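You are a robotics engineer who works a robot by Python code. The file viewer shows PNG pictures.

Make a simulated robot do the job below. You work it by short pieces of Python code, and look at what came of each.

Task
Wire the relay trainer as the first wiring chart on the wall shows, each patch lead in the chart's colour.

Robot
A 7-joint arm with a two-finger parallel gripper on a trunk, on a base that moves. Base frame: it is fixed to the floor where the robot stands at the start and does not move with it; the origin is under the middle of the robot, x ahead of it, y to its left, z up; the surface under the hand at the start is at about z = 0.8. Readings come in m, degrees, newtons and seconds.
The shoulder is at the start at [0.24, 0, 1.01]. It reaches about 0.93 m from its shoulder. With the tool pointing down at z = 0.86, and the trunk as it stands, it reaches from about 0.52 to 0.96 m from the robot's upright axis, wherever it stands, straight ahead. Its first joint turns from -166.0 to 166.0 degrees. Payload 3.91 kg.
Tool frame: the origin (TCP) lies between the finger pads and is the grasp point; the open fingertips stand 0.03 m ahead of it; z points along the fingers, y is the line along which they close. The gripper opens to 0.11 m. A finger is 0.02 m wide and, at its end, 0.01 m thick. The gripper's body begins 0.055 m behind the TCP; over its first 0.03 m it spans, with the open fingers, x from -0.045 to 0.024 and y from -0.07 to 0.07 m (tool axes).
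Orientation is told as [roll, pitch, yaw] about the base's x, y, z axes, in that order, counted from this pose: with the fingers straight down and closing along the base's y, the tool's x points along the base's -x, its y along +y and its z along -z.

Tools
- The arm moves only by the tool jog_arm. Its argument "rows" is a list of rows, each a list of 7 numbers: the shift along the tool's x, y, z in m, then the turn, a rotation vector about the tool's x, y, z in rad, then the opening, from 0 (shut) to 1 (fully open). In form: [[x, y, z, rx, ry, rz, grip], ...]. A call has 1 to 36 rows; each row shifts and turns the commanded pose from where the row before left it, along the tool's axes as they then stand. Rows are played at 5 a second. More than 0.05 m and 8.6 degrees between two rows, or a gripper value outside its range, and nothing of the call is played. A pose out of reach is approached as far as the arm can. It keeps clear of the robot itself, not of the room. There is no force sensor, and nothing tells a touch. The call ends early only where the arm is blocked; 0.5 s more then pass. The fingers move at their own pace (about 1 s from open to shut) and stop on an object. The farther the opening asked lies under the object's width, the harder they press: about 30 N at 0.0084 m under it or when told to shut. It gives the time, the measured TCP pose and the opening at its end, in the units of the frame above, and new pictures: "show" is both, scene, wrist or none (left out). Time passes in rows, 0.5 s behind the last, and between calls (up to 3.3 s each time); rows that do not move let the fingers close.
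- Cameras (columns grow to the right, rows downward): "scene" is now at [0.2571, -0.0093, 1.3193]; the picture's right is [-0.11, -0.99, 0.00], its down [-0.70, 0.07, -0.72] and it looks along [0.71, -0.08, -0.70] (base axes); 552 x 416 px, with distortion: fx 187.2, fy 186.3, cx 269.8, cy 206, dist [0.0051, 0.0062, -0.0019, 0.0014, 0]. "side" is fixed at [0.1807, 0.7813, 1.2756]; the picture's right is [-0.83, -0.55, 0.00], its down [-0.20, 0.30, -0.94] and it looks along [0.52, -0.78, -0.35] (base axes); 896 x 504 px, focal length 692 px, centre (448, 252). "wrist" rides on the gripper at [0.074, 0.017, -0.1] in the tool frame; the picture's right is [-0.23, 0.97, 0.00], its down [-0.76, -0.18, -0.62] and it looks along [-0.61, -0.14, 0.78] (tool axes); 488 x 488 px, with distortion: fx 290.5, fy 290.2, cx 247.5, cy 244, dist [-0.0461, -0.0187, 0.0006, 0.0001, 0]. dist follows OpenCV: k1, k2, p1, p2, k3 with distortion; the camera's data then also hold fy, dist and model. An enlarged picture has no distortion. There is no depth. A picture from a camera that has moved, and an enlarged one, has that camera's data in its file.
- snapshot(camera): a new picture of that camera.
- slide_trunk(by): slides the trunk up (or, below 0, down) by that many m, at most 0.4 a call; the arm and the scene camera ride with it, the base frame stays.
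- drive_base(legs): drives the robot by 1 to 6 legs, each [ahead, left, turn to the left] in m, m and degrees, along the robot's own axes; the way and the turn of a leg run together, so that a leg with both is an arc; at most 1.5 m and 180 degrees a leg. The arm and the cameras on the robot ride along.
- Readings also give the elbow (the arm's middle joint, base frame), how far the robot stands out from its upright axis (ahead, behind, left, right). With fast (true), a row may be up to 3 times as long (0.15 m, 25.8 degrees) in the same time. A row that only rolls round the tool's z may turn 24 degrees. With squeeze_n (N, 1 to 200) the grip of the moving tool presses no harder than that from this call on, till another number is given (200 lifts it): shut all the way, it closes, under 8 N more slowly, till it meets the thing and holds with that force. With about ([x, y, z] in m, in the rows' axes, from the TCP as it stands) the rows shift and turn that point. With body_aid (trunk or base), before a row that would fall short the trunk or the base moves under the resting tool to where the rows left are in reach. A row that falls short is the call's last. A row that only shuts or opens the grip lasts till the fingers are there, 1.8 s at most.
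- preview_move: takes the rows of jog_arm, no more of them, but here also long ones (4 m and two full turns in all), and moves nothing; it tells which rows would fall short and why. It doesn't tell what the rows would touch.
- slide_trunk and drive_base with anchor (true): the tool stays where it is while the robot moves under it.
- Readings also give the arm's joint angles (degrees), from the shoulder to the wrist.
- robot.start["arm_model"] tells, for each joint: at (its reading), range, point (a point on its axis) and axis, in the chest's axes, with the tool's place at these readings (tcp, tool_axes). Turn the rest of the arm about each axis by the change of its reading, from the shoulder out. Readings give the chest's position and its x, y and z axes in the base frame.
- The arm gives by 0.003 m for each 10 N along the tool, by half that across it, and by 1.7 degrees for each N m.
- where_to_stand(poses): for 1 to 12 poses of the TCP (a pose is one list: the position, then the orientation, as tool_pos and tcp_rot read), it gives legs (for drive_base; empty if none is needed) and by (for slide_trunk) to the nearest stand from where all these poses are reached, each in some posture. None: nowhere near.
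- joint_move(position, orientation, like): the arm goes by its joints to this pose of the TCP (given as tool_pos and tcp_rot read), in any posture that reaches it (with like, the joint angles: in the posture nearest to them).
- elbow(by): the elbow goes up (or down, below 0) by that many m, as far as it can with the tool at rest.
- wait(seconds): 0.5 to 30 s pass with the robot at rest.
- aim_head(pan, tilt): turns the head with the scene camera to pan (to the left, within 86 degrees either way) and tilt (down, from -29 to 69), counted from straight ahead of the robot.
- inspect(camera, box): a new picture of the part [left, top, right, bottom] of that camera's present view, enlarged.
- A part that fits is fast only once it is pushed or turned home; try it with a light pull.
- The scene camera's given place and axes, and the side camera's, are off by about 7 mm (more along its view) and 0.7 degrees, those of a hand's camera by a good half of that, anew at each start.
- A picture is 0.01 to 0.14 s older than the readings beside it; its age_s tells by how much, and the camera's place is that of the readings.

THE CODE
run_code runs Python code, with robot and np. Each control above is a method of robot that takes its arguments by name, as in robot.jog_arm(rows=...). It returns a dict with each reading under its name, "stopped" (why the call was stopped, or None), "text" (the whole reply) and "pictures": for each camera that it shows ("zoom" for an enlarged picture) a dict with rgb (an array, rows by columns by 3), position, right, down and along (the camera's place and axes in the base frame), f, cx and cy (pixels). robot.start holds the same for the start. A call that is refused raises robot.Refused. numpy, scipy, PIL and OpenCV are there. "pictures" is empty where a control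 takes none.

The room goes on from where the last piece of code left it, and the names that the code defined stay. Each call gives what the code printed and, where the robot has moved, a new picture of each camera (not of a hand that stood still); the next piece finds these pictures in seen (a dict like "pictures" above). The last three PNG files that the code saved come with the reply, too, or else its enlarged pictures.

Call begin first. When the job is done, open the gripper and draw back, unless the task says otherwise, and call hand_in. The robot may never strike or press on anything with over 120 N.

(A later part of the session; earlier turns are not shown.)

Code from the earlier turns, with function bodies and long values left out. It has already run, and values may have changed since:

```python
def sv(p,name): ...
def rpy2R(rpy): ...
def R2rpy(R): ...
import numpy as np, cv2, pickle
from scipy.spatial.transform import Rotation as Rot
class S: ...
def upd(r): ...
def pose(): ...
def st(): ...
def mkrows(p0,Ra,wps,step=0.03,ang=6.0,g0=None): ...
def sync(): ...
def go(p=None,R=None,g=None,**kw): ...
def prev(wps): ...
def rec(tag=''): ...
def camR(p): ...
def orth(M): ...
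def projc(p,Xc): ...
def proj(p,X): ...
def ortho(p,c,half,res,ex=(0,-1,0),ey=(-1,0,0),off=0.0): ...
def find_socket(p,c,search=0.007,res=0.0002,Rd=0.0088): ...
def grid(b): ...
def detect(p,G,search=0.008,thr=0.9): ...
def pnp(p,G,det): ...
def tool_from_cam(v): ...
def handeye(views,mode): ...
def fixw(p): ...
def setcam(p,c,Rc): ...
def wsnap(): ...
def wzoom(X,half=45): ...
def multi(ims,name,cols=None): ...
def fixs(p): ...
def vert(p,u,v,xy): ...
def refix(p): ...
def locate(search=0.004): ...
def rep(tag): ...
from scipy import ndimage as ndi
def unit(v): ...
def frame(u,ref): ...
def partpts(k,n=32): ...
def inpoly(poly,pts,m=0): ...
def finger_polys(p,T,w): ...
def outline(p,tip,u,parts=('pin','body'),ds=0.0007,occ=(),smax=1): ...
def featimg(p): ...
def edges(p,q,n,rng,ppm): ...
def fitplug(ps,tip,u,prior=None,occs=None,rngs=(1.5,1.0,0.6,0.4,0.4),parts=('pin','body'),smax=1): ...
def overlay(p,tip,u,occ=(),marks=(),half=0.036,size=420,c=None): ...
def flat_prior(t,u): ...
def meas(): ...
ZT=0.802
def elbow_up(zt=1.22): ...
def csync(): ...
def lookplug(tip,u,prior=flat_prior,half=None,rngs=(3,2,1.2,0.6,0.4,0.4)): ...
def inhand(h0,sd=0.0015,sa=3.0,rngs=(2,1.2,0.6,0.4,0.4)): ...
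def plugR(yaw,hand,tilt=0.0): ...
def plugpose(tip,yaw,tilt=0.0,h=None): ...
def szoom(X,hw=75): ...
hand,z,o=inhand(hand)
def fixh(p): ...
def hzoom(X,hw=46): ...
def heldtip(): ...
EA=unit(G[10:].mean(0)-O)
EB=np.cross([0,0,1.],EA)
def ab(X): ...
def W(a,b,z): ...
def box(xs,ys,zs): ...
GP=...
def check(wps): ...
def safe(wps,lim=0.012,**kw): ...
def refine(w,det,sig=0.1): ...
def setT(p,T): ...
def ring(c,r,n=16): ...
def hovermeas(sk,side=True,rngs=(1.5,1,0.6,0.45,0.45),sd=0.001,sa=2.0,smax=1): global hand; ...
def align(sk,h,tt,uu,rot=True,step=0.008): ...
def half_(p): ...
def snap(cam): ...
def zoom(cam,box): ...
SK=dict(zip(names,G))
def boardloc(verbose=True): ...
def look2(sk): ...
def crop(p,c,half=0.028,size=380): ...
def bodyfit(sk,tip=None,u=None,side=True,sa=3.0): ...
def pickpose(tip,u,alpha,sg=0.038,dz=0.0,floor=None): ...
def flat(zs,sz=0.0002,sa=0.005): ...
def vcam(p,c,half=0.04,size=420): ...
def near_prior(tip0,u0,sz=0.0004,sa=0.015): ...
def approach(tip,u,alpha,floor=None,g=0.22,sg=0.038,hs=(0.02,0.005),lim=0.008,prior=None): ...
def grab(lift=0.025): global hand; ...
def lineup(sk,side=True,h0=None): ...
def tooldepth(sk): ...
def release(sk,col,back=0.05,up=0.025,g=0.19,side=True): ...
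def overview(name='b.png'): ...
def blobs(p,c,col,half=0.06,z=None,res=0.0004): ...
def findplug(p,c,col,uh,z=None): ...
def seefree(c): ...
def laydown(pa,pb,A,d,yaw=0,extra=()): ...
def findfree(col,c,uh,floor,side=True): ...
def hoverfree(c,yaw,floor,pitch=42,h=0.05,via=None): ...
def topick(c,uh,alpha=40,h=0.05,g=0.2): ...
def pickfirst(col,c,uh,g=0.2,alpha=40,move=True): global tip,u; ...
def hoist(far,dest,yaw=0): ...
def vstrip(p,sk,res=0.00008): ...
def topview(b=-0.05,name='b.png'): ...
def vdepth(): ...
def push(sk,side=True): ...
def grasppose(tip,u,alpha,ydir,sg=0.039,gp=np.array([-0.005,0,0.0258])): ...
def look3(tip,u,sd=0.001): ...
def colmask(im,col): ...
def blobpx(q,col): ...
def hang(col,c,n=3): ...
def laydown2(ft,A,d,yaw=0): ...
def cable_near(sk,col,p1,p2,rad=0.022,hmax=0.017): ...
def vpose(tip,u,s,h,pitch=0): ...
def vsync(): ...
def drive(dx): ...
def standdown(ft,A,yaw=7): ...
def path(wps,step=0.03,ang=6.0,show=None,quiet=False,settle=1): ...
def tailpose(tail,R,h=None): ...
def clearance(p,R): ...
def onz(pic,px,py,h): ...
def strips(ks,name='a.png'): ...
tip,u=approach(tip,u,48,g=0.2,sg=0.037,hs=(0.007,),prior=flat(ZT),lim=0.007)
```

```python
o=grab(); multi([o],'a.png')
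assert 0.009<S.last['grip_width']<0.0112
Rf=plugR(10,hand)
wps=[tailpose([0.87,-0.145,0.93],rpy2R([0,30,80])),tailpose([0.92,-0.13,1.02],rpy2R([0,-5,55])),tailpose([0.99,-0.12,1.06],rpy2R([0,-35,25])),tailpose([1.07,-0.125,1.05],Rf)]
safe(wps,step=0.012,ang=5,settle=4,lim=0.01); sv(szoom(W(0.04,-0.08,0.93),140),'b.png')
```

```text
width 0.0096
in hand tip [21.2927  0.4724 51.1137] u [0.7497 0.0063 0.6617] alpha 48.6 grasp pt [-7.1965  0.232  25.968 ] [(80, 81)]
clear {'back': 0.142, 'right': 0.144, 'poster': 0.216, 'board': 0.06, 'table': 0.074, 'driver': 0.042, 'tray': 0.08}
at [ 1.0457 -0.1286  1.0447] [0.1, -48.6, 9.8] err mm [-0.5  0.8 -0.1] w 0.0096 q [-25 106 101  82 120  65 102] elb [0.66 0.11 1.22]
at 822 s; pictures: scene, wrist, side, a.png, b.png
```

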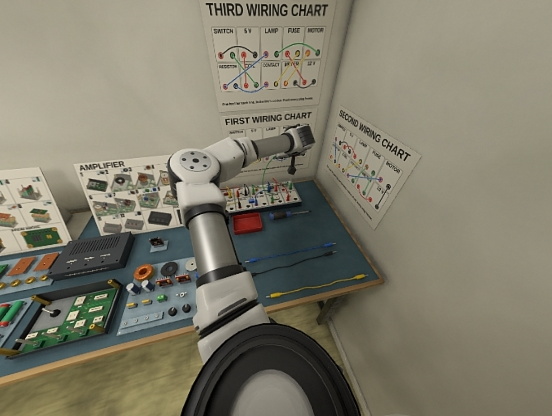

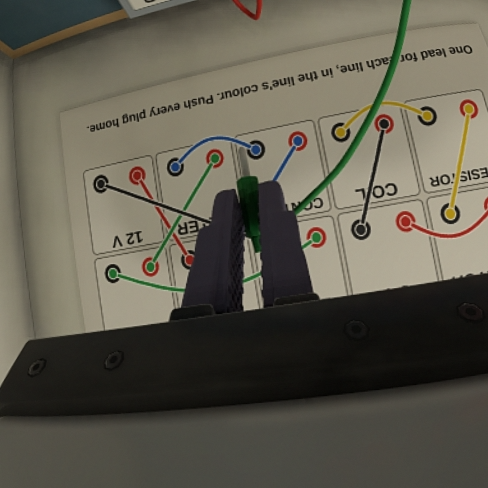

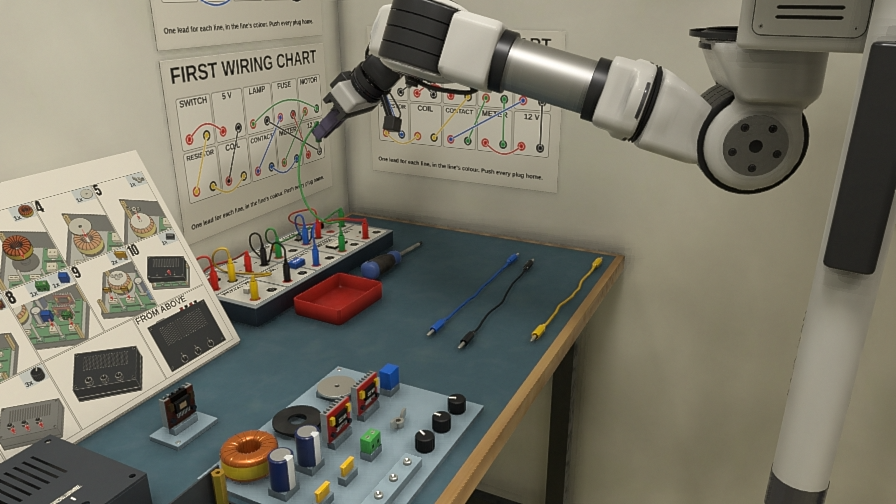

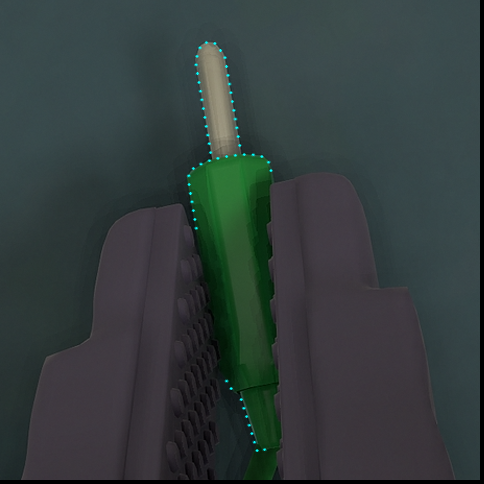

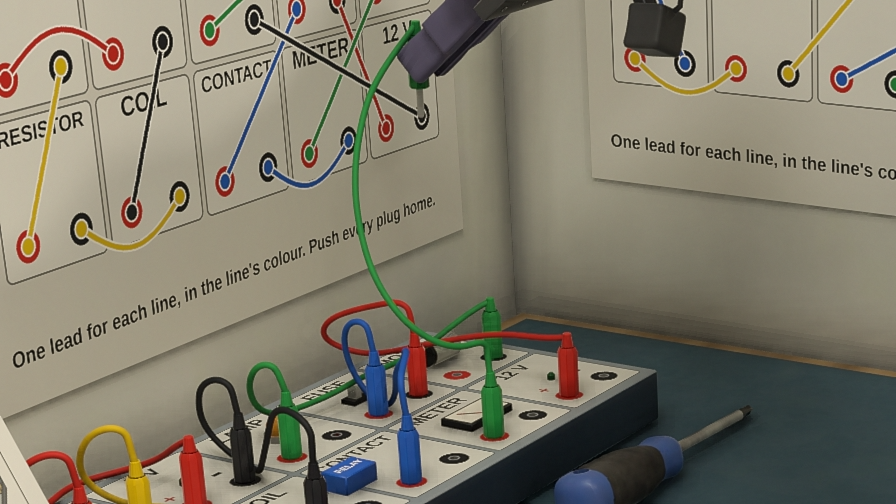

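```python
R0=plugR(0,hand)
wps=[tailpose(W(0.09,-0.19,1.0),R0),tailpose(W(0.08,-0.23,0.965),R0),tailpose(W(0.075,-0.245,0.94),R0)]
print(check(wps),prev(wps))
safe(wps,step=0.01,ang=5,settle=4,lim=0.02); sv(szoom(W(0.04,-0.11,0.89),110),'b.png'); sv(hzoom(W(0.04,-0.1,0.86)),'a.png')
```

```text
{'back': np.float64(0.1329406153437593), 'right': np.float64(0.04677302923583665), 'poster': np.float64(0.30502049129263725), 'board': np.float64(0.10100100698630926), 'table': np.float64(0.11905106415323263), 'driver': np.float64(0.11008259180796912), 'tray': np.float64(0.21362956897959343)} every row is in reach
clear {'back': 0.133, 'right': 0.047, 'poster': 0.305, 'board': 0.101, 'table': 0.119, 'driver': 0.11, 'tray': 0.214}
at [ 1.0548 -0.2523  0.9305] [-0.1, -48.5, 0.3] err mm [ 0.5  0.4 -4.3] w 0.0096 q [-10  95 107  70 129  57 100] elb [0.69 0.03 1.15]
at 827 s; pictures: scene, wrist, side, b.png, a.png
```

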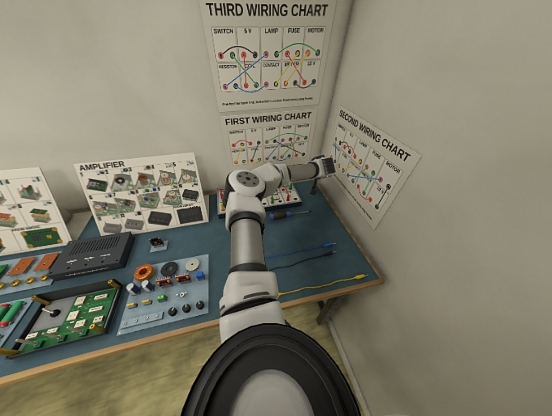

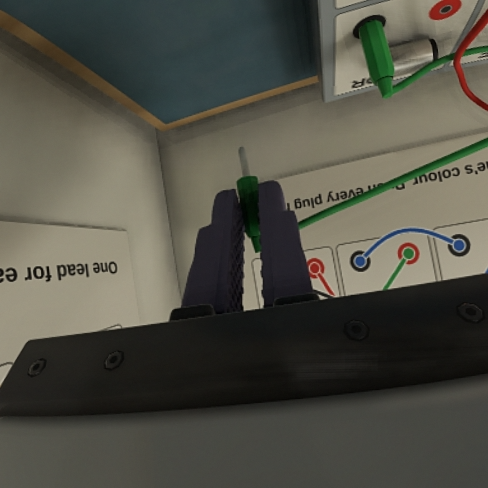

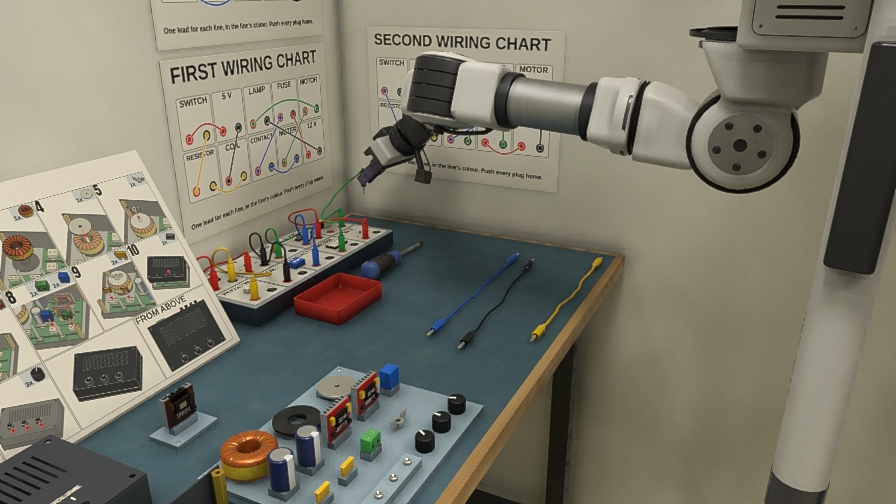

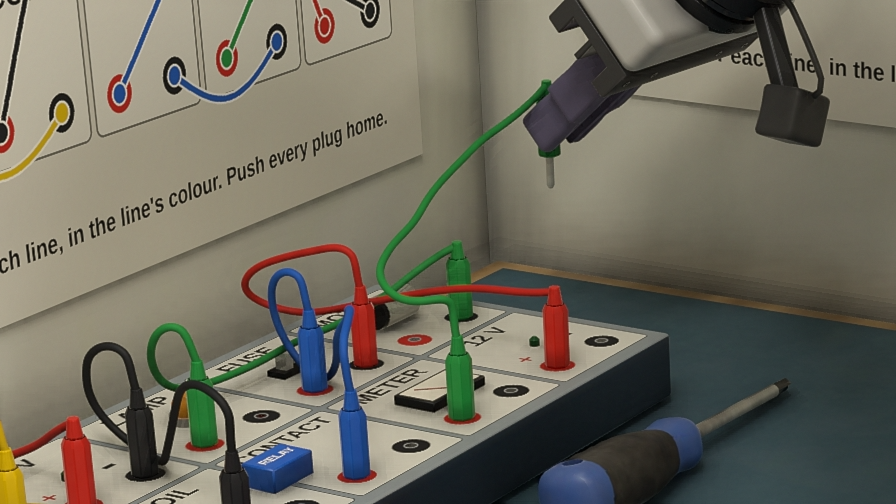

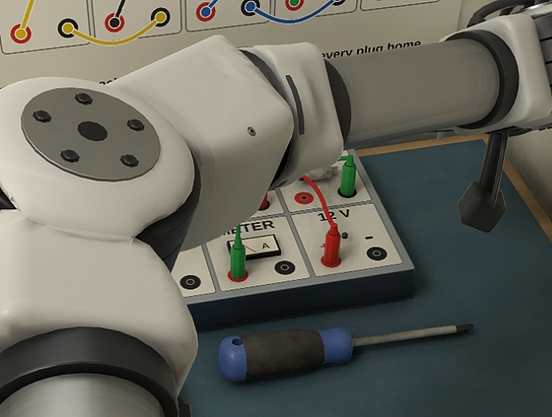

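```python
wps=[tailpose(W(0.125,-0.21,0.94),R0),tailpose(W(0.15,-0.17,0.942),R0),tailpose(W(0.15,-0.145,0.942),R0)]
print(check(wps),prev(wps))
safe(wps,step=0.008,ang=5,settle=3,lim=0.02); sv(szoom(W(0.06,-0.11,0.89),110),'a.png')
wps=[tailpose(W(0.11,-0.145,0.935),plugR(3,hand)),tailpose(W(0.08,-0.14,0.93),plugR(5,hand))]
safe(wps,step=0.006,ang=5,settle=3,lim=0.02); sv(szoom(W(0.06,-0.11,0.89),110),'b.png')
```

```text
{'back': np.float64(0.07294061534375924), 'right': np.float64(0.0502730292358366), 'poster': np.float64(0.2931285768408502), 'board': np.float64(0.08609367741929619), 'table': np.float64(0.11905106415323274), 'driver': np.float64(0.09543094851624984), 'tray': np.float64(0.14231709993614317)} every row is in reach
clear {'back': 0.073, 'right': 0.05, 'poster': 0.293, 'board': 0.086, 'table': 0.119, 'driver': 0.095, 'tray': 0.142}
at [ 1.115  -0.1461  0.9351] [-0.2, -48.5, 0.3] err mm [-1.5 -1.8 -1.7] w 0.0096 q [-17  94 106  62 123  48 115] elb [0.68 0.07 1.14]
clear {'back': 0.078, 'right': 0.144, 'poster': 0.294, 'board': 0.068, 'table': 0.093, 'driver': 0.061, 'tray': 0.129}
at [ 1.0473 -0.1508  0.9198] [-0.1, -54.1, 5.0] err mm [ 0.1 -0.8 -2.6] w 0.0096 q [-23  95 108  84 141  58  90] elb [0.67 0.11 1.14]
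at 836 s; pictures: scene, wrist, side, a.png, b.png
```

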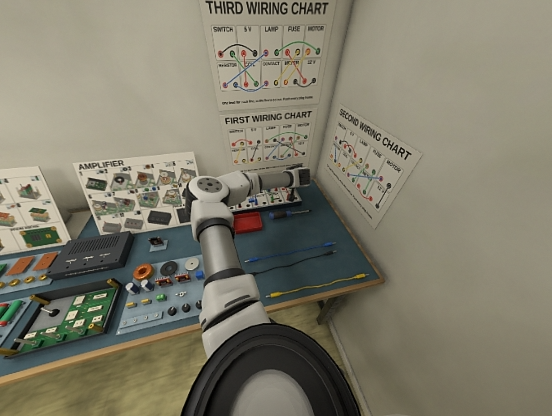

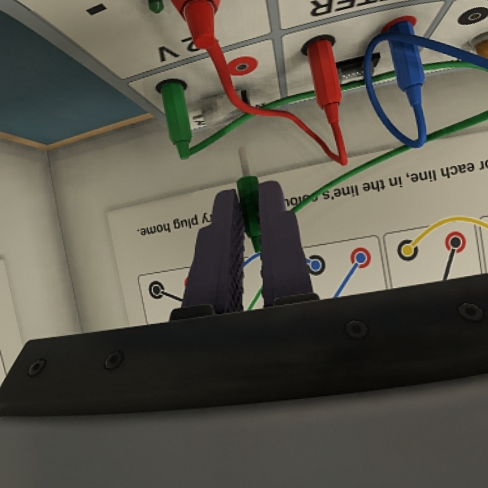

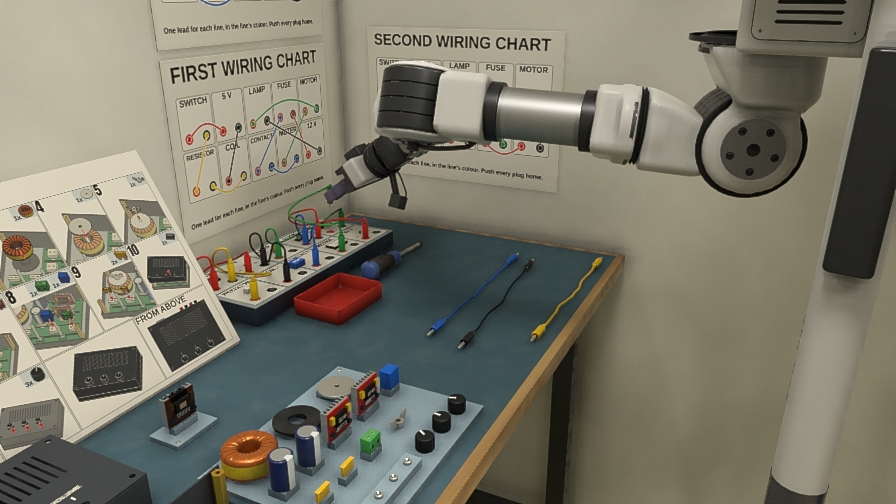

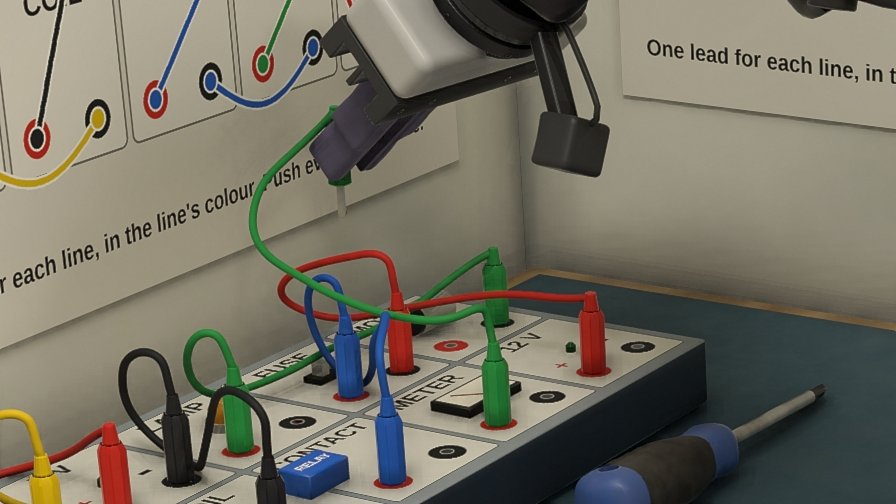

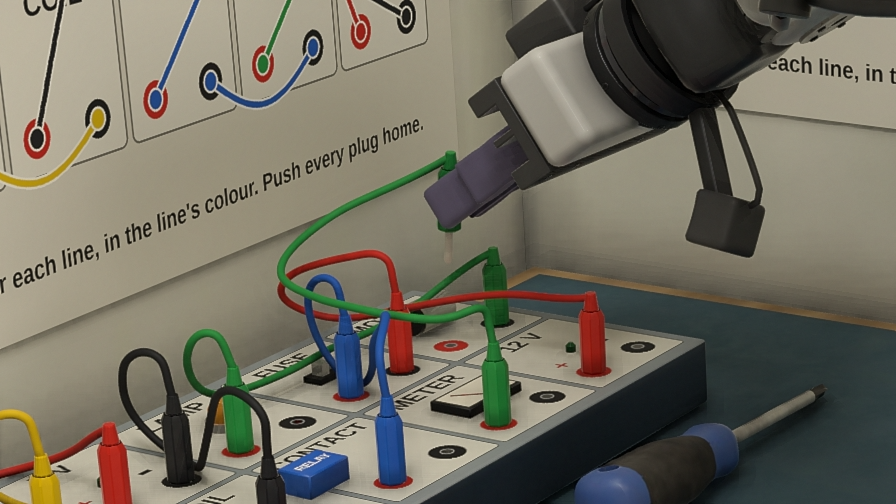

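```python
print(R2rpy(S.R),S.err,hand,R2rpy(plugR(5,hand)),R2rpy(wps[-1][1]))
print(S.last['text'])
r=upd(robot.wait(seconds=1)); print(r['text'])
print([j['range'] for j in robot.start['arm_model']['joints']] if 'joints' in robot.start['arm_model'] else robot.start['arm_model'])
```

```text
[-0.     -5.6107  5.    ] (array([ 0.0001, -0.0008, -0.0026]), array([  4.1371, -48.3126,  -0.0513])) (array([0.0213, 0.0005, 0.0511]), array([0.7497, 0.0063, 0.6617])) [-0.     -5.6107  5.    ] [-0.     -5.6107  5.    ]
t: 835.6
tool_pos: [1.0473, -0.1508, 0.9198]
tcp_rot: [-0.1, -54.1, 5.0]
grip_width: 0.0096
joint angles: [-22.8, 95.3, 108.4, 83.6, 140.6, 58.5, 90.2]
elbow: [0.6717, 0.1093, 1.145]
joints allow a turn about the tool's z of: [110.0, -290.0]
trunk travel left (down, up): [-0.645, 0.037]
robot x, y, heading: [0.0872, 0.0002, 0.4]
stands out: [0.99, 0.34, 0.34, 0.34]
chest position: [0.229, -0.0001, 1.1231]
chest axes: [[1.0, 0.0024, 0.0], [-0.0024, 1.0, 0.0], [0.0, 0.0, 1.0]]
head pan, tilt: [-6.1, 44.3]
t: 836.6
tool_pos: [1.0474, -0.1508, 0.9198]
tcp_rot: [-0.1, -54.1, 4.9]
grip_width: 0.0096
joint angles: [-22.8, 95.3, 108.4, 83.6, 140.6, 58.5, 90.2]
elbow: [0.6717, 0.1093, 1.145]
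trunk travel left (down, up): [-0.638, 0.044]
robot x, y, heading: [0.0872, 0.0002, 0.4]
stands out: [0.99, 0.34, 0.34, 0.34]
chest position: [0.229, -0.0001, 1.1231]
chest axes: [[1.0, 0.0024, 0.0], [-0.0024, 1.0, 0.0], [0.0, 0.0, 1.0]]
head pan, tilt: [-6.1, 44.3]
{'at': [-46.24, 103.06, 51.86, 121.07, 56.66, 113.49, 93.51], 'range': [[-164.0, 164.0], [-66.0, 124.0], [-147.0, 147.0], [2.0, 147.0], [-164.0, 164.0], [-115.0, 115.0], [-172.0, 172.0]], 'point': [[0.1, 0.0, 0.1], [0.1, 0.0, 0.0], [0.1728, 0.076, 0.0244], [0.3592, 0.2305, 0.1026], [0.3946, 0.1346, 0.1663], [0.4084, -0.0895, 0.2639], [0.4084, -0.0895, 0.1939]], 'axis': [[0.0, 0.0, -1.0], [0.7222, -0.6916, 0.0], [0.6738, 0.7036, 0.226], [0.5689, -0.2987, -0.7662], [0.0562, -0.9154, 0.3986], [0.9981, 0.0612, 0.0], [0.0, 0.0, -1.0]], 'slides': [False, False, False, False, False, False, False], 'tcp': [0.4084, -0.0895, 0.0589], 'tool_axes': [[-1.0, -0.0001, 0.0], [-0.0001, 1.0, 0.0], [0.0, 0.0, -1.0]]}
at 837 s; pictures: scene, wrist, side
```

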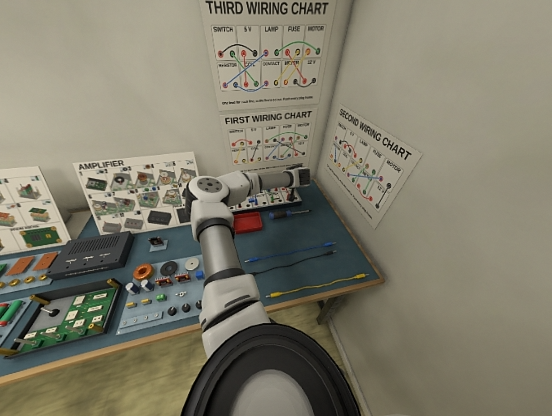

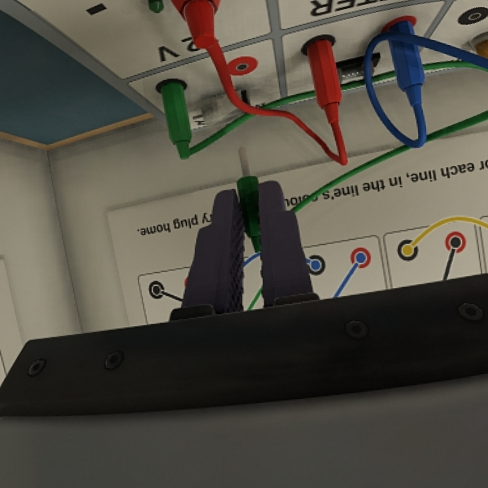

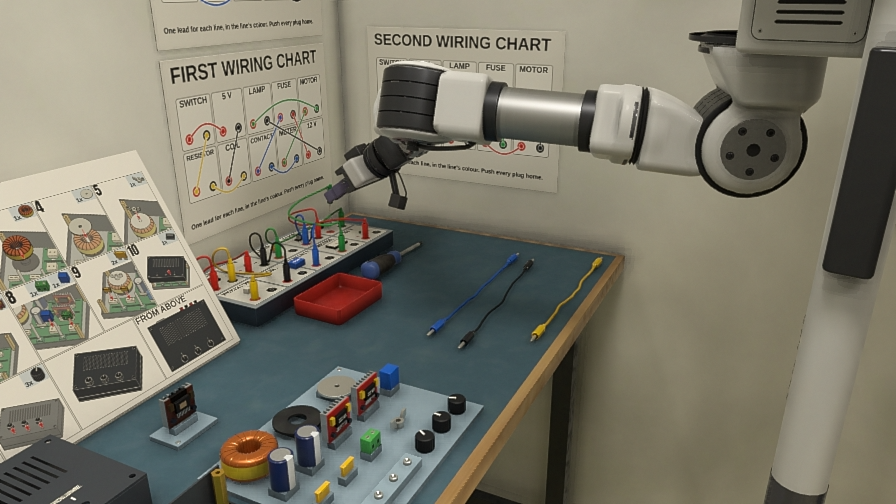

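```python
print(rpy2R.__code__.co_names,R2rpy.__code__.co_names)
R0=np.diag([-1.,1,-1])
print(R2rpy(S.R),R2rpy(pose()[1]),R2rpy(plugR(5,hand)),R2rpy(meas()[1]))
# which globals do my helpers rely on?
import types,builtins
used=set()
def walk(c):
    used.update(c.co_names)
    for k in c.co_consts:
        if isinstance(k,types.CodeType): walk(k)
for n,f in list(globals().items()):
    if isinstance(f,types.FunctionType) and f.__globals__ is globals(): walk(f.__code__)
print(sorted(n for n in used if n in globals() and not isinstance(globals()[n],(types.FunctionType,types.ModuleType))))
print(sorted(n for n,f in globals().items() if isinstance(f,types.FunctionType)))
```

```text
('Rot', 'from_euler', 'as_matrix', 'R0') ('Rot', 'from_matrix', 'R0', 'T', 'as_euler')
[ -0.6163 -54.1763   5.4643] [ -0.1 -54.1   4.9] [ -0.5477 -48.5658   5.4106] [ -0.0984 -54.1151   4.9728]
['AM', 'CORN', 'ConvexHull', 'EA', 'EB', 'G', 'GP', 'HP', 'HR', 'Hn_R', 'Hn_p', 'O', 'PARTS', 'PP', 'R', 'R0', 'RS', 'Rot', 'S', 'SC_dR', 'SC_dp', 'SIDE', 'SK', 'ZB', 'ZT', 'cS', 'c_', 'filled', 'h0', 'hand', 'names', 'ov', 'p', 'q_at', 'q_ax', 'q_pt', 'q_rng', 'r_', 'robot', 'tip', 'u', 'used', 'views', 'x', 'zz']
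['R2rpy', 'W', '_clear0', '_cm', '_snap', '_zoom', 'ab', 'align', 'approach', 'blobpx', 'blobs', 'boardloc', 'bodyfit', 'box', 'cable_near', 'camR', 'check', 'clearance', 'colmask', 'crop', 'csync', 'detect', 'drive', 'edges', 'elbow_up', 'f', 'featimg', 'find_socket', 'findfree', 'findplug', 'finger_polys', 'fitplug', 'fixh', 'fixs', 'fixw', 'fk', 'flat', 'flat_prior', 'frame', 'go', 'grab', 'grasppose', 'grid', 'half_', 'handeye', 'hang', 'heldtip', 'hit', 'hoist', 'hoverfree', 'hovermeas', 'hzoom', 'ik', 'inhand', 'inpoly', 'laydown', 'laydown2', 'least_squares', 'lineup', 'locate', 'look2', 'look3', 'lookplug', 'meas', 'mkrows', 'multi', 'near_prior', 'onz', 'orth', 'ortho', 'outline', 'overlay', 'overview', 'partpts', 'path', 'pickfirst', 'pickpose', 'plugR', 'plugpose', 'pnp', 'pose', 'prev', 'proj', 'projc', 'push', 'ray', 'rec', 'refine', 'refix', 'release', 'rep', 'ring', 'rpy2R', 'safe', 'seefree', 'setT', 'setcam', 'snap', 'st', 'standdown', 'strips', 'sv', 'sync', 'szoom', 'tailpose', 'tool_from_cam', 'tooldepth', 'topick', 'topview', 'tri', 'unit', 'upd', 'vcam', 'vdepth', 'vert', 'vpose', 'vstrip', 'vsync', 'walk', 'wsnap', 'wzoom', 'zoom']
at 837 s; pictures: none, as the robot has not moved
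```

```python
print('f' in used,'n' in used)
csync(); safe([plugpose(SK['B8']+[0,0,0.035],7)],step=0.005,ang=2,settle=3)
p1=szoom(SK['B8']+[0,0,0.02],60); p2=wzoom(SK['B8']+[0,0,0.02],110); sv(p1,'a.png'); sv(p2,'b.png')
cable_near('B8','red',p1,p2,rad=0.03,hmax=0.045)
```

```text
False False
clear {'back': 0.146, 'right': 0.146, 'poster': 0.295, 'board': 0.077, 'table': 0.092, 'driver': 0.06, 'tray': 0.13}
at [ 1.0438 -0.1452  0.9208] [-0.7, -48.6, 7.7] err mm [-2.  -1.3  0.6] w 0.0096 q [-23  96 107  82 132  60  95] elb [0.67 0.11 1.15]
b -5 a [-29.3 -16.4  29.5] h 25.5
b 0 a [-16.8  -3.4  13.4] h 23.1
b 5 a [-9.  14.4 22.7] h 17.8
b 10 a [18.3 21.1 24.6] h 19.2
b 15 a [15.6 18.3 21.1] h 22.7
b 20 a [12.  14.8 16.7] h 27.6
at 838 s; pictures: scene, wrist, side, a.png, b.png
```

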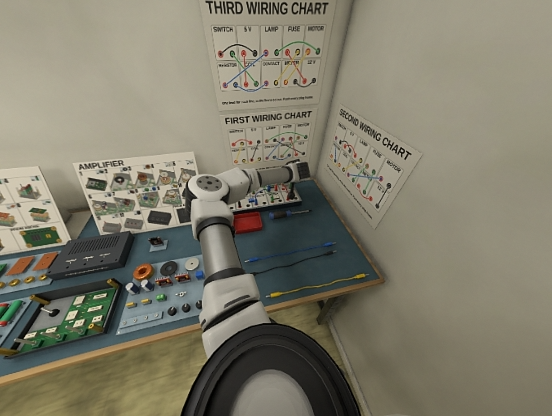

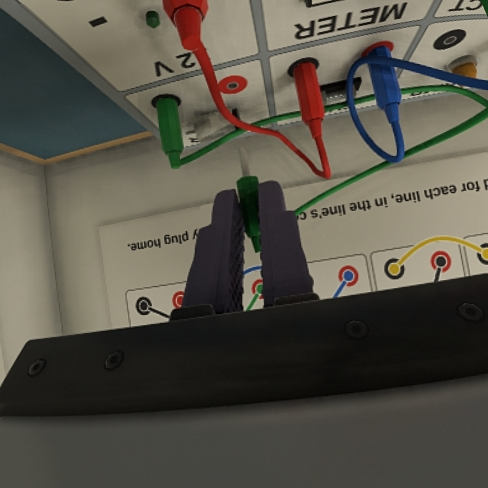

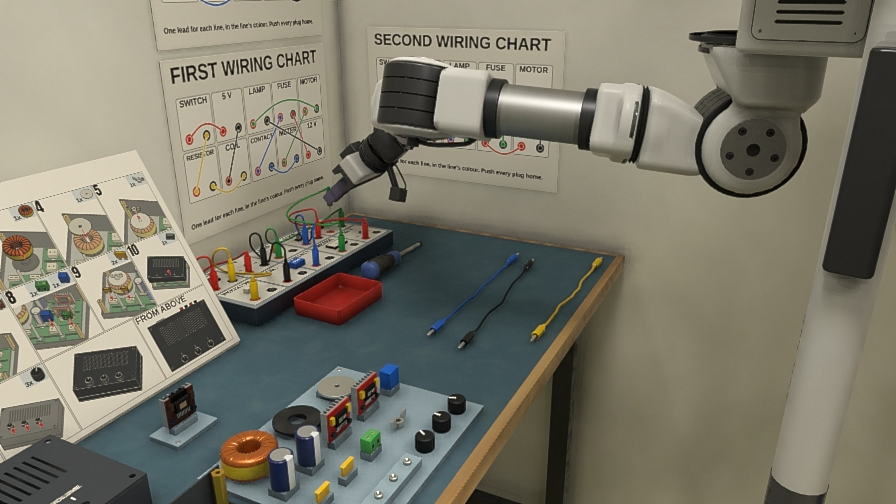

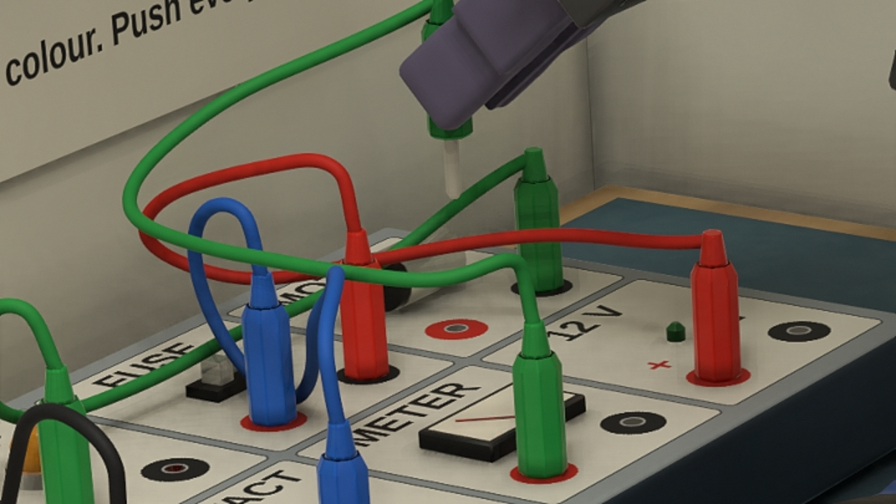

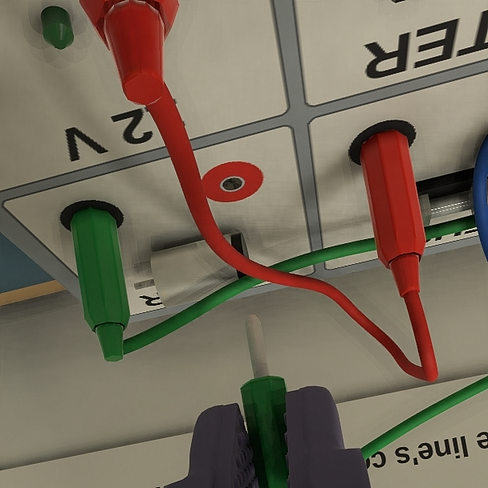

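```python
def offmove(sk,da,db,h,step=0.004,rot=False,meas_=True,side=True):
    if meas_:
        tt,uu=hovermeas(sk,side); t_m,R_m=S.T
        Rr=Rot.from_rotvec(np.cross(uu,[0,0,-1.]) if rot else np.zeros(3)).as_matrix(); S.p,S.R=t_m.copy(),R_m.copy(); Rn=Rr@R_m
    else: Rn=S.R
    go(SK[sk]+da*EA+db*EB+[0,0,h]-Rn@hand[0],Rn,step=step,settle=2,quiet=True)
tt,uu=hovermeas('B8',True,rngs=(2.5,2,1,0.6,0.45,0.45),sd=0.0015,sa=2.5)
offmove('B8',-0.014,-0.017,0.035,rot=True); offmove('B8',-0.014,-0.017,0.012); offmove('B8',-0.014,-0.017,0.003,step=0.003)
tt,uu=hovermeas('B8')
p1=szoom(SK['B8']+[0,0,0.02],45); p2=wzoom(SK['B8']+[0,0,0.02],110); sv(p1,'a.png'); sv(p2,'b.png')
```

```text
sockets ['B5'] corr mm [-0.3  0.3 -0.1] maxres 0.0
  tip-socket mm [-1.77 -0.6  35.74] tilt deg [-0.   0.4] inl [(61, 79), (42, 73)] hand tip [21.5  0.5 51. ] alpha 48.5
  sockets ['B5'] corr mm [-0.3  0.3 -0.1] maxres 0.0
  tip-socket mm [-1.75 -0.61 35.73] tilt deg [-0.1  0.3] inl [(60, 79), (47, 73)] hand tip [21.5  0.5 51. ] alpha 48.6
  sockets ['B5'] corr mm [ 0.5 -0.6  0. ] maxres 0.1
  tip-socket mm [-11.83 -17.22  35.83] tilt deg [0.1 0.1] inl [(70, 80), (61, 75)] hand tip [21.5  0.5 50.8] alpha 48.5
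  sockets ['F9'] corr mm [0.4 0.4 0.3] maxres 0.0
  tip-socket mm [-11.65 -18.05  12.15] tilt deg [-0.2  0.1] inl [(69, 81), (50, 74)] hand tip [21.6  0.5 50.8] alpha 48.8
  sockets ['F9'] corr mm [-0.3 -0.  -0.4] maxres 0.0
  tip-socket mm [-12.31 -19.14   2.53] tilt deg [-0.1 -0.5] inl [(70, 81), (33, 73)] hand tip [21.6  0.5 50.7] alpha 48.6
at 843 s; pictures: scene, wrist, side, a.png, b.png
```

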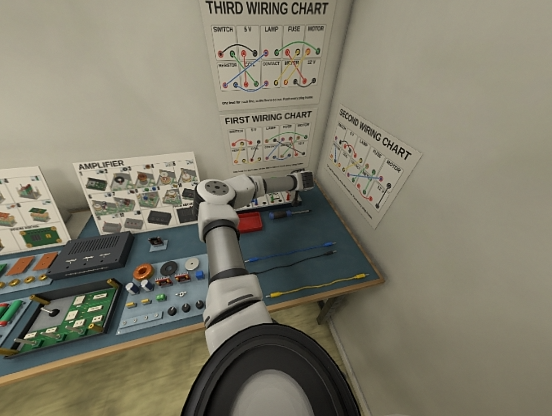

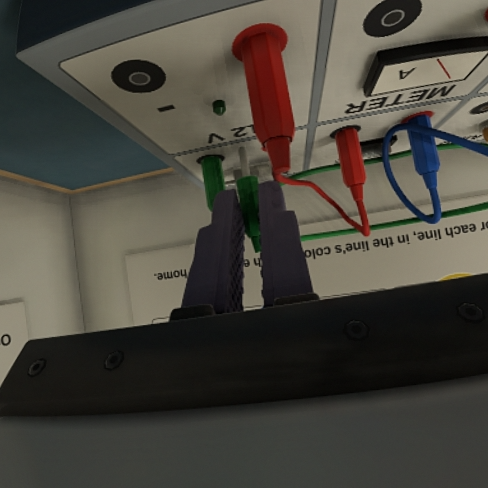

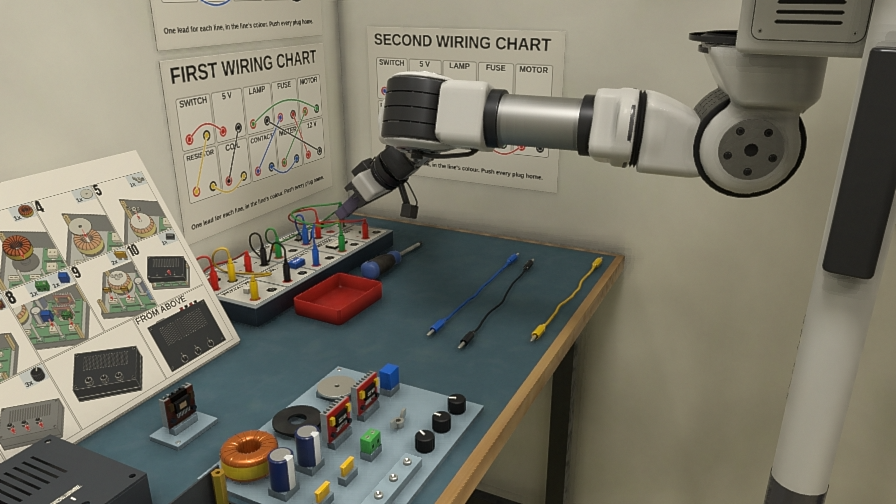

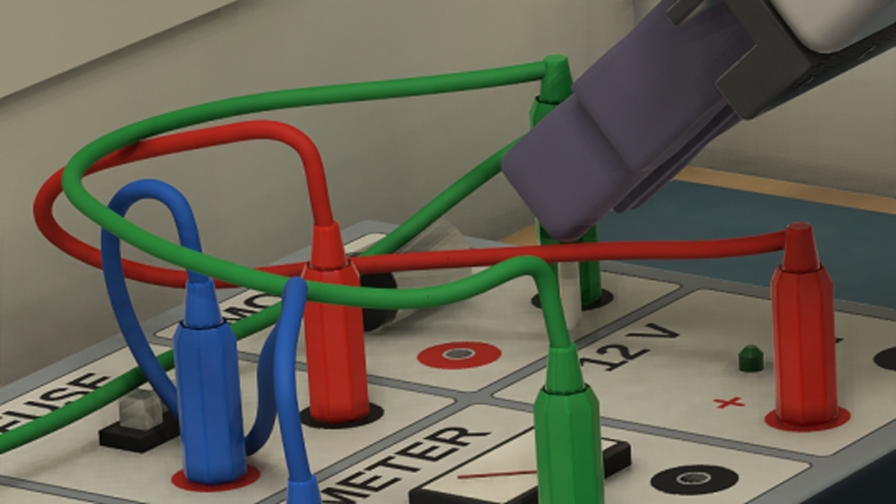

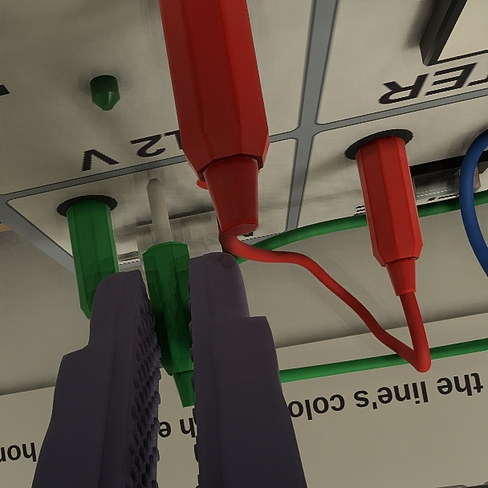

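```python
offmove('B8',-0.010,0.0,0.003,step=0.003); offmove('B8',-0.002,0.013,0.003,step=0.003,meas_=False)
upd(robot.wait(seconds=1.5)); sv(wzoom(SK['B8']+[0,0,0.02],110),'c.png')
offmove('B8',0.0,0.0,0.003,step=0.003,meas_=False)
tt,uu=hovermeas('B8')
p1=szoom(SK['B8']+[0,0,0.02],45); p2=wzoom(SK['B8']+[0,0,0.02],110); sv(p1,'a.png'); sv(p2,'b.png')
```

```text
sockets ['F9'] corr mm [-0.3 -0.  -0.4] maxres 0.0
  tip-socket mm [-12.28 -19.14   2.51] tilt deg [-0.1 -0.5] inl [(68, 81), (32, 73)] hand tip [21.6  0.5 50.8] alpha 48.6
  sockets ['F9'] corr mm [ 0.2 -0.6  0.7] maxres 0.1
  tip-socket mm [-0.16 -0.05  2.74] tilt deg [ 0.4 -0.8] inl [(56, 81), (46, 72)] hand tip [21.4  0.4 50.8] alpha 48.1
at 849 s; pictures: scene, wrist, side, c.png, a.png, b.png
```

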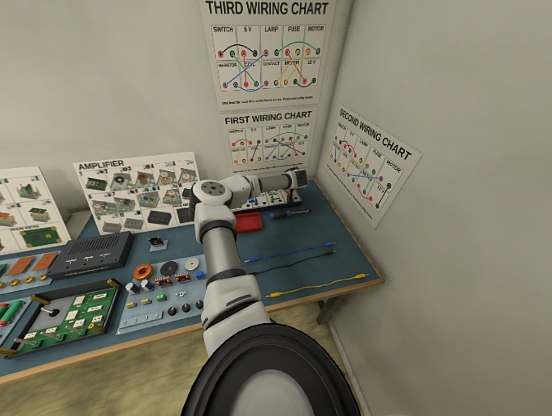

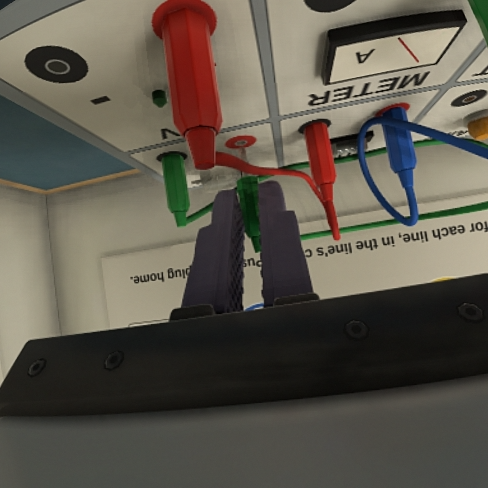

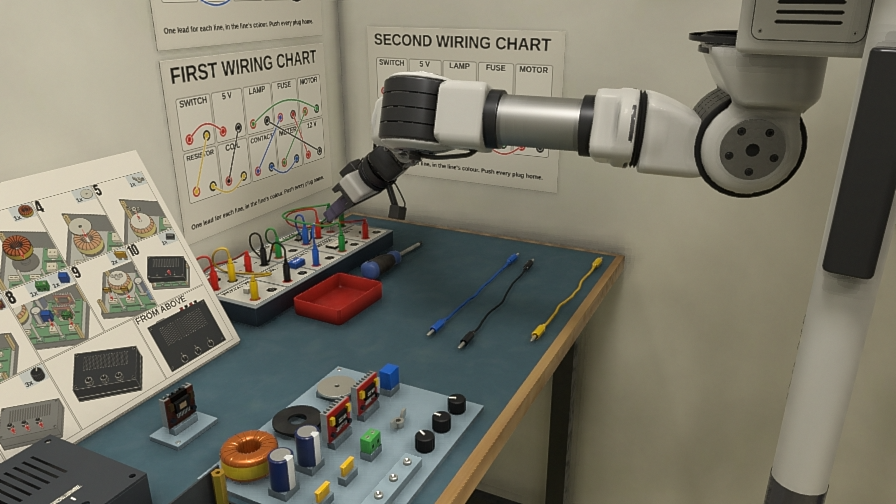

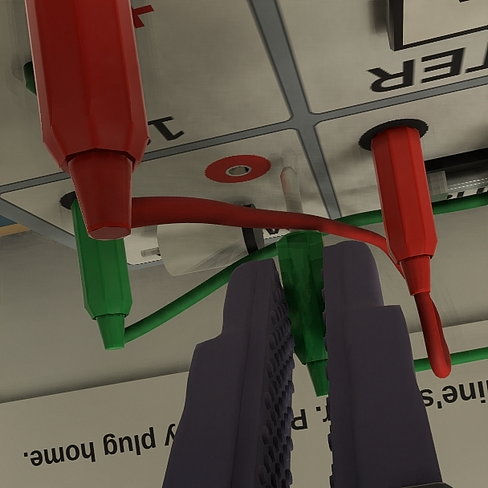

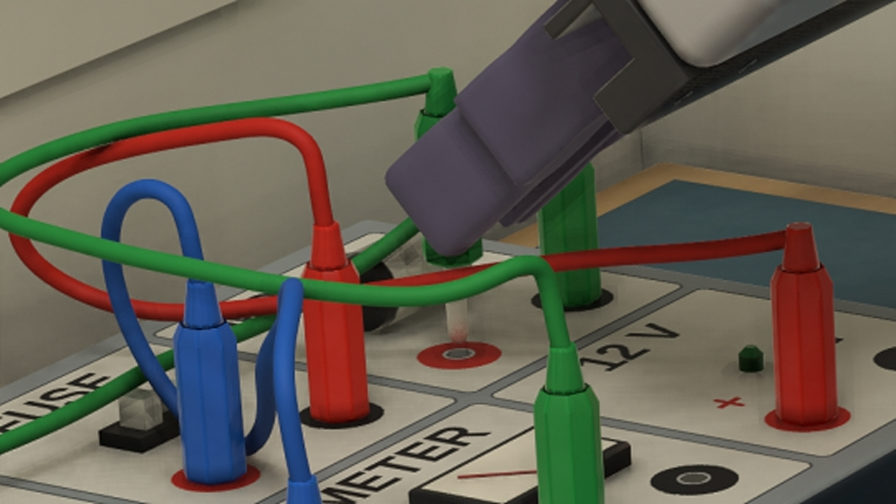

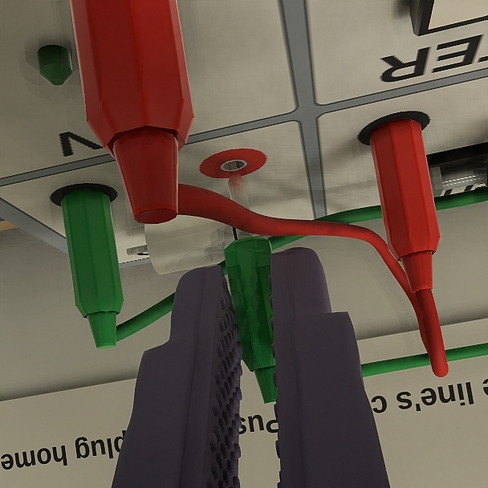

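```python
def cable_a(sk,col,p1,p2,rad=0.03,hmax=0.04):
    m1=ndi.binary_erosion(colmask(p1['rgb'],col),iterations=3); m2=ndi.binary_erosion(colmask(p2['rgb'],col),iterations=3)
    g=np.arange(-rad,rad+1e-6,0.0007); X=np.stack(np.meshgrid(g,g,np.arange(0.002,hmax,0.0007)),-1).reshape(-1,3); P=SK[sk]+X[:,:1]*EA+X[:,1:2]*EB+X[:,2:]*[0,0,1]
    ok=np.ones(len(P),bool)
    for p_,m in ((p1,m1),(p2,m2)):
        uv=np.round(proj(p_,P)).astype(int); ins=(uv[:,0]>=0)&(uv[:,0]<m.shape[1])&(uv[:,1]>=0)&(uv[:,1]<m.shape[0]); ok&=ins; ok[ins]&=m[uv[ins,1],uv[ins,0]]
    X=X[ok]
    for a_ in np.arange(-0.025,0.026,0.005):
        s=np.abs(X[:,0]-a_)<0.001
        if s.any(): print('a',round(a_*1e3),'b',np.round(np.percentile(X[s,1],[5,50,95])*1e3,1),'h',np.round(np.percentile(X[s,2],[5,50,95])*1e3,1))
cable_a('B8','red',p1,p2)
tt,uu=hovermeas('B8'); multi(S.ov,'a.png'); S.tu=(tt,uu)
```

```text
a -20 b [25.1 26.7 27.6] h [27.2 27.2 27.9]
a -15 b [ 7.8 26.  28.1] h [ 5.5 25.8 26.5]
a -10 b [ 4.5  6.4 27.9] h [ 2.   3.4 25.1]
a 15 b [19.3 23.9 26.4] h [13.7 15.3 16.2]
a 20 b [ 7.9 16.2 19.7] h [ 9.  11.8 13.2]
a 25 b [-2.   6.7 28.8] h [ 2.7  7.6 14.6]
  sockets ['F9'] corr mm [ 0.2 -0.6  0.7] maxres 0.1
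  tip-socket mm [-0.14 -0.04  2.71] tilt deg [ 0.4 -0.8] inl [(60, 81), (45, 71)] hand tip [21.4  0.4 50.9] alpha 48.1
at 849 s; pictures: a.png
```

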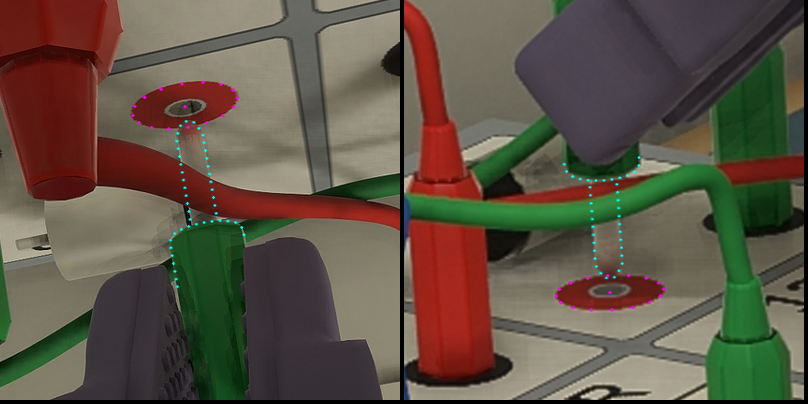

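```python
push('B8'); release('B8','green'); overview('b.png'); strips(['B0','F4','F6','B7','B8','B9'],'c.png')
```

```text
depths [3.8, 10.4, 15.4, 17.0] last cmd 25 under light pull 16.9
at [ 1.0079 -0.1499  0.9253] [-1.6, -48.5, 8.3] err mm [-1.1 -2.6 -1.1] w 0.0211 q [-25  98 107  91 134  63  89] elb [0.66 0.12 1.16]
  depth mm 16.71 tilt [ 0.1 -0.8] [(80, 107), (76, 103)] tool says [-37.2  -5.7  40.9] cmd [-37.2  -4.   41.2]
at 860 s; pictures: scene, wrist, side, a.png, b.png, c.png
```

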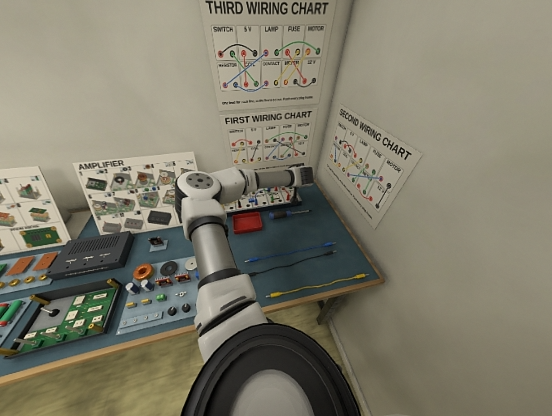

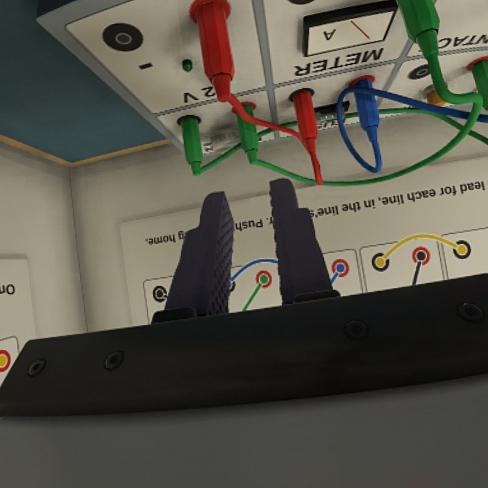

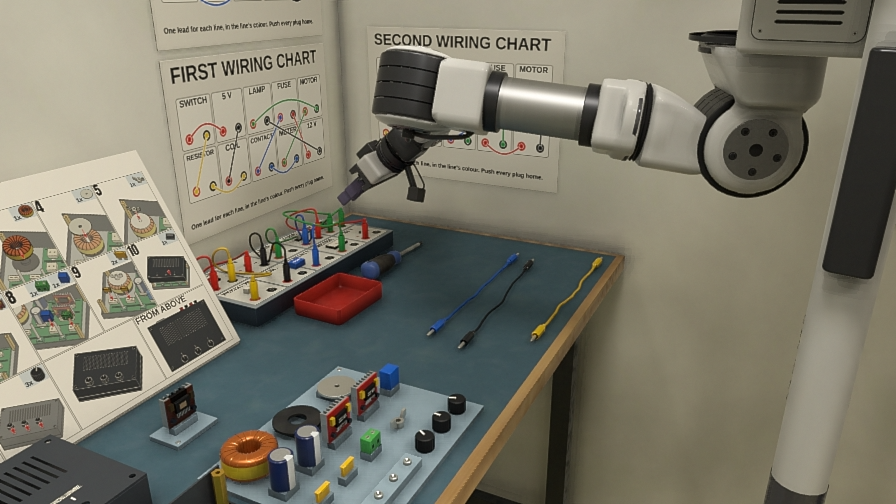

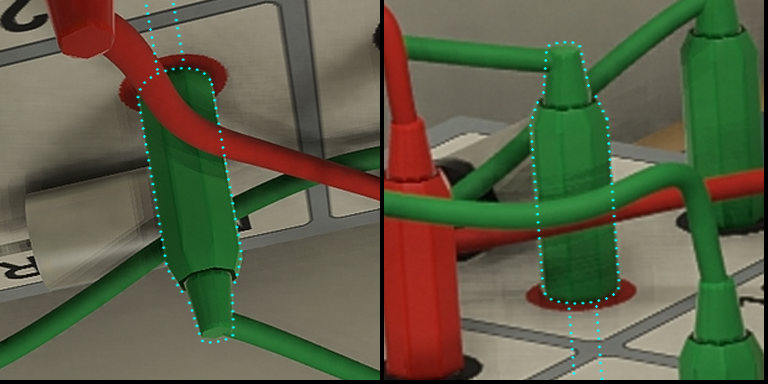

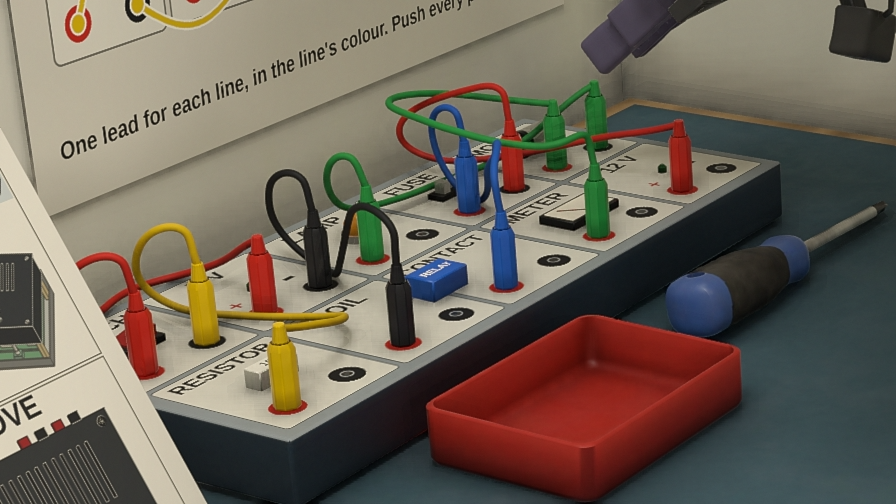

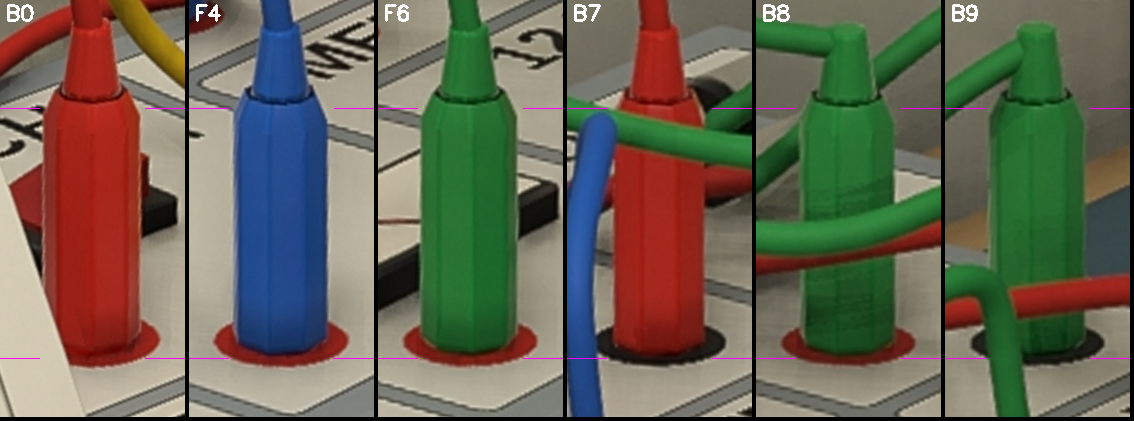

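```python
bc=np.array([0.705,-0.264]); bu=np.array([0.18,-0.98,0])
p_,R_=pickpose(np.array([bc[0],bc[1],ZT+0.0055])+unit(bu)*0.032,unit(bu),40,dz=0.05)
wps=[(S.p+[-0.02,0,0.05],None,0.2),([0.85,-0.12,1.0],rpy2R([0,0,55])),(p_+[0.02,0,0.05],R_),(p_,R_)]
print(check(wps),prev(wps))
safe(wps,step=0.03,ang=7,settle=3); elbow_up(1.17)
sv(hzoom(SK['B5']+[0,0,0.02]),'a.png'); sv(wzoom([bc[0],bc[1],0.8075],70),'b.png')
```

```text
{'back': np.float64(0.18436969361100825), 'right': np.float64(0.15345783418761147), 'poster': np.float64(0.30077533387254307), 'board': np.float64(0.11431217031707674), 'table': np.float64(0.07662539131419177), 'driver': np.float64(0.08836215284431911), 'tray': np.float64(0.13925489964696813)} every row is in reach
clear {'back': 0.184, 'right': 0.153, 'poster': 0.301, 'board': 0.114, 'table': 0.077, 'driver': 0.088, 'tray': 0.139}
at [ 0.7015 -0.2451  0.8763] [0.1, 49.8, 100.7] err mm [ 0.6 -3.3 -1.4] w 0.0212 q [-54  69 100 129 109  46   5] elb [0.55 0.25 0.99]
elbow [0.608 0.222 1.172]
at 867 s; pictures: scene, wrist, side, a.png, b.png
```

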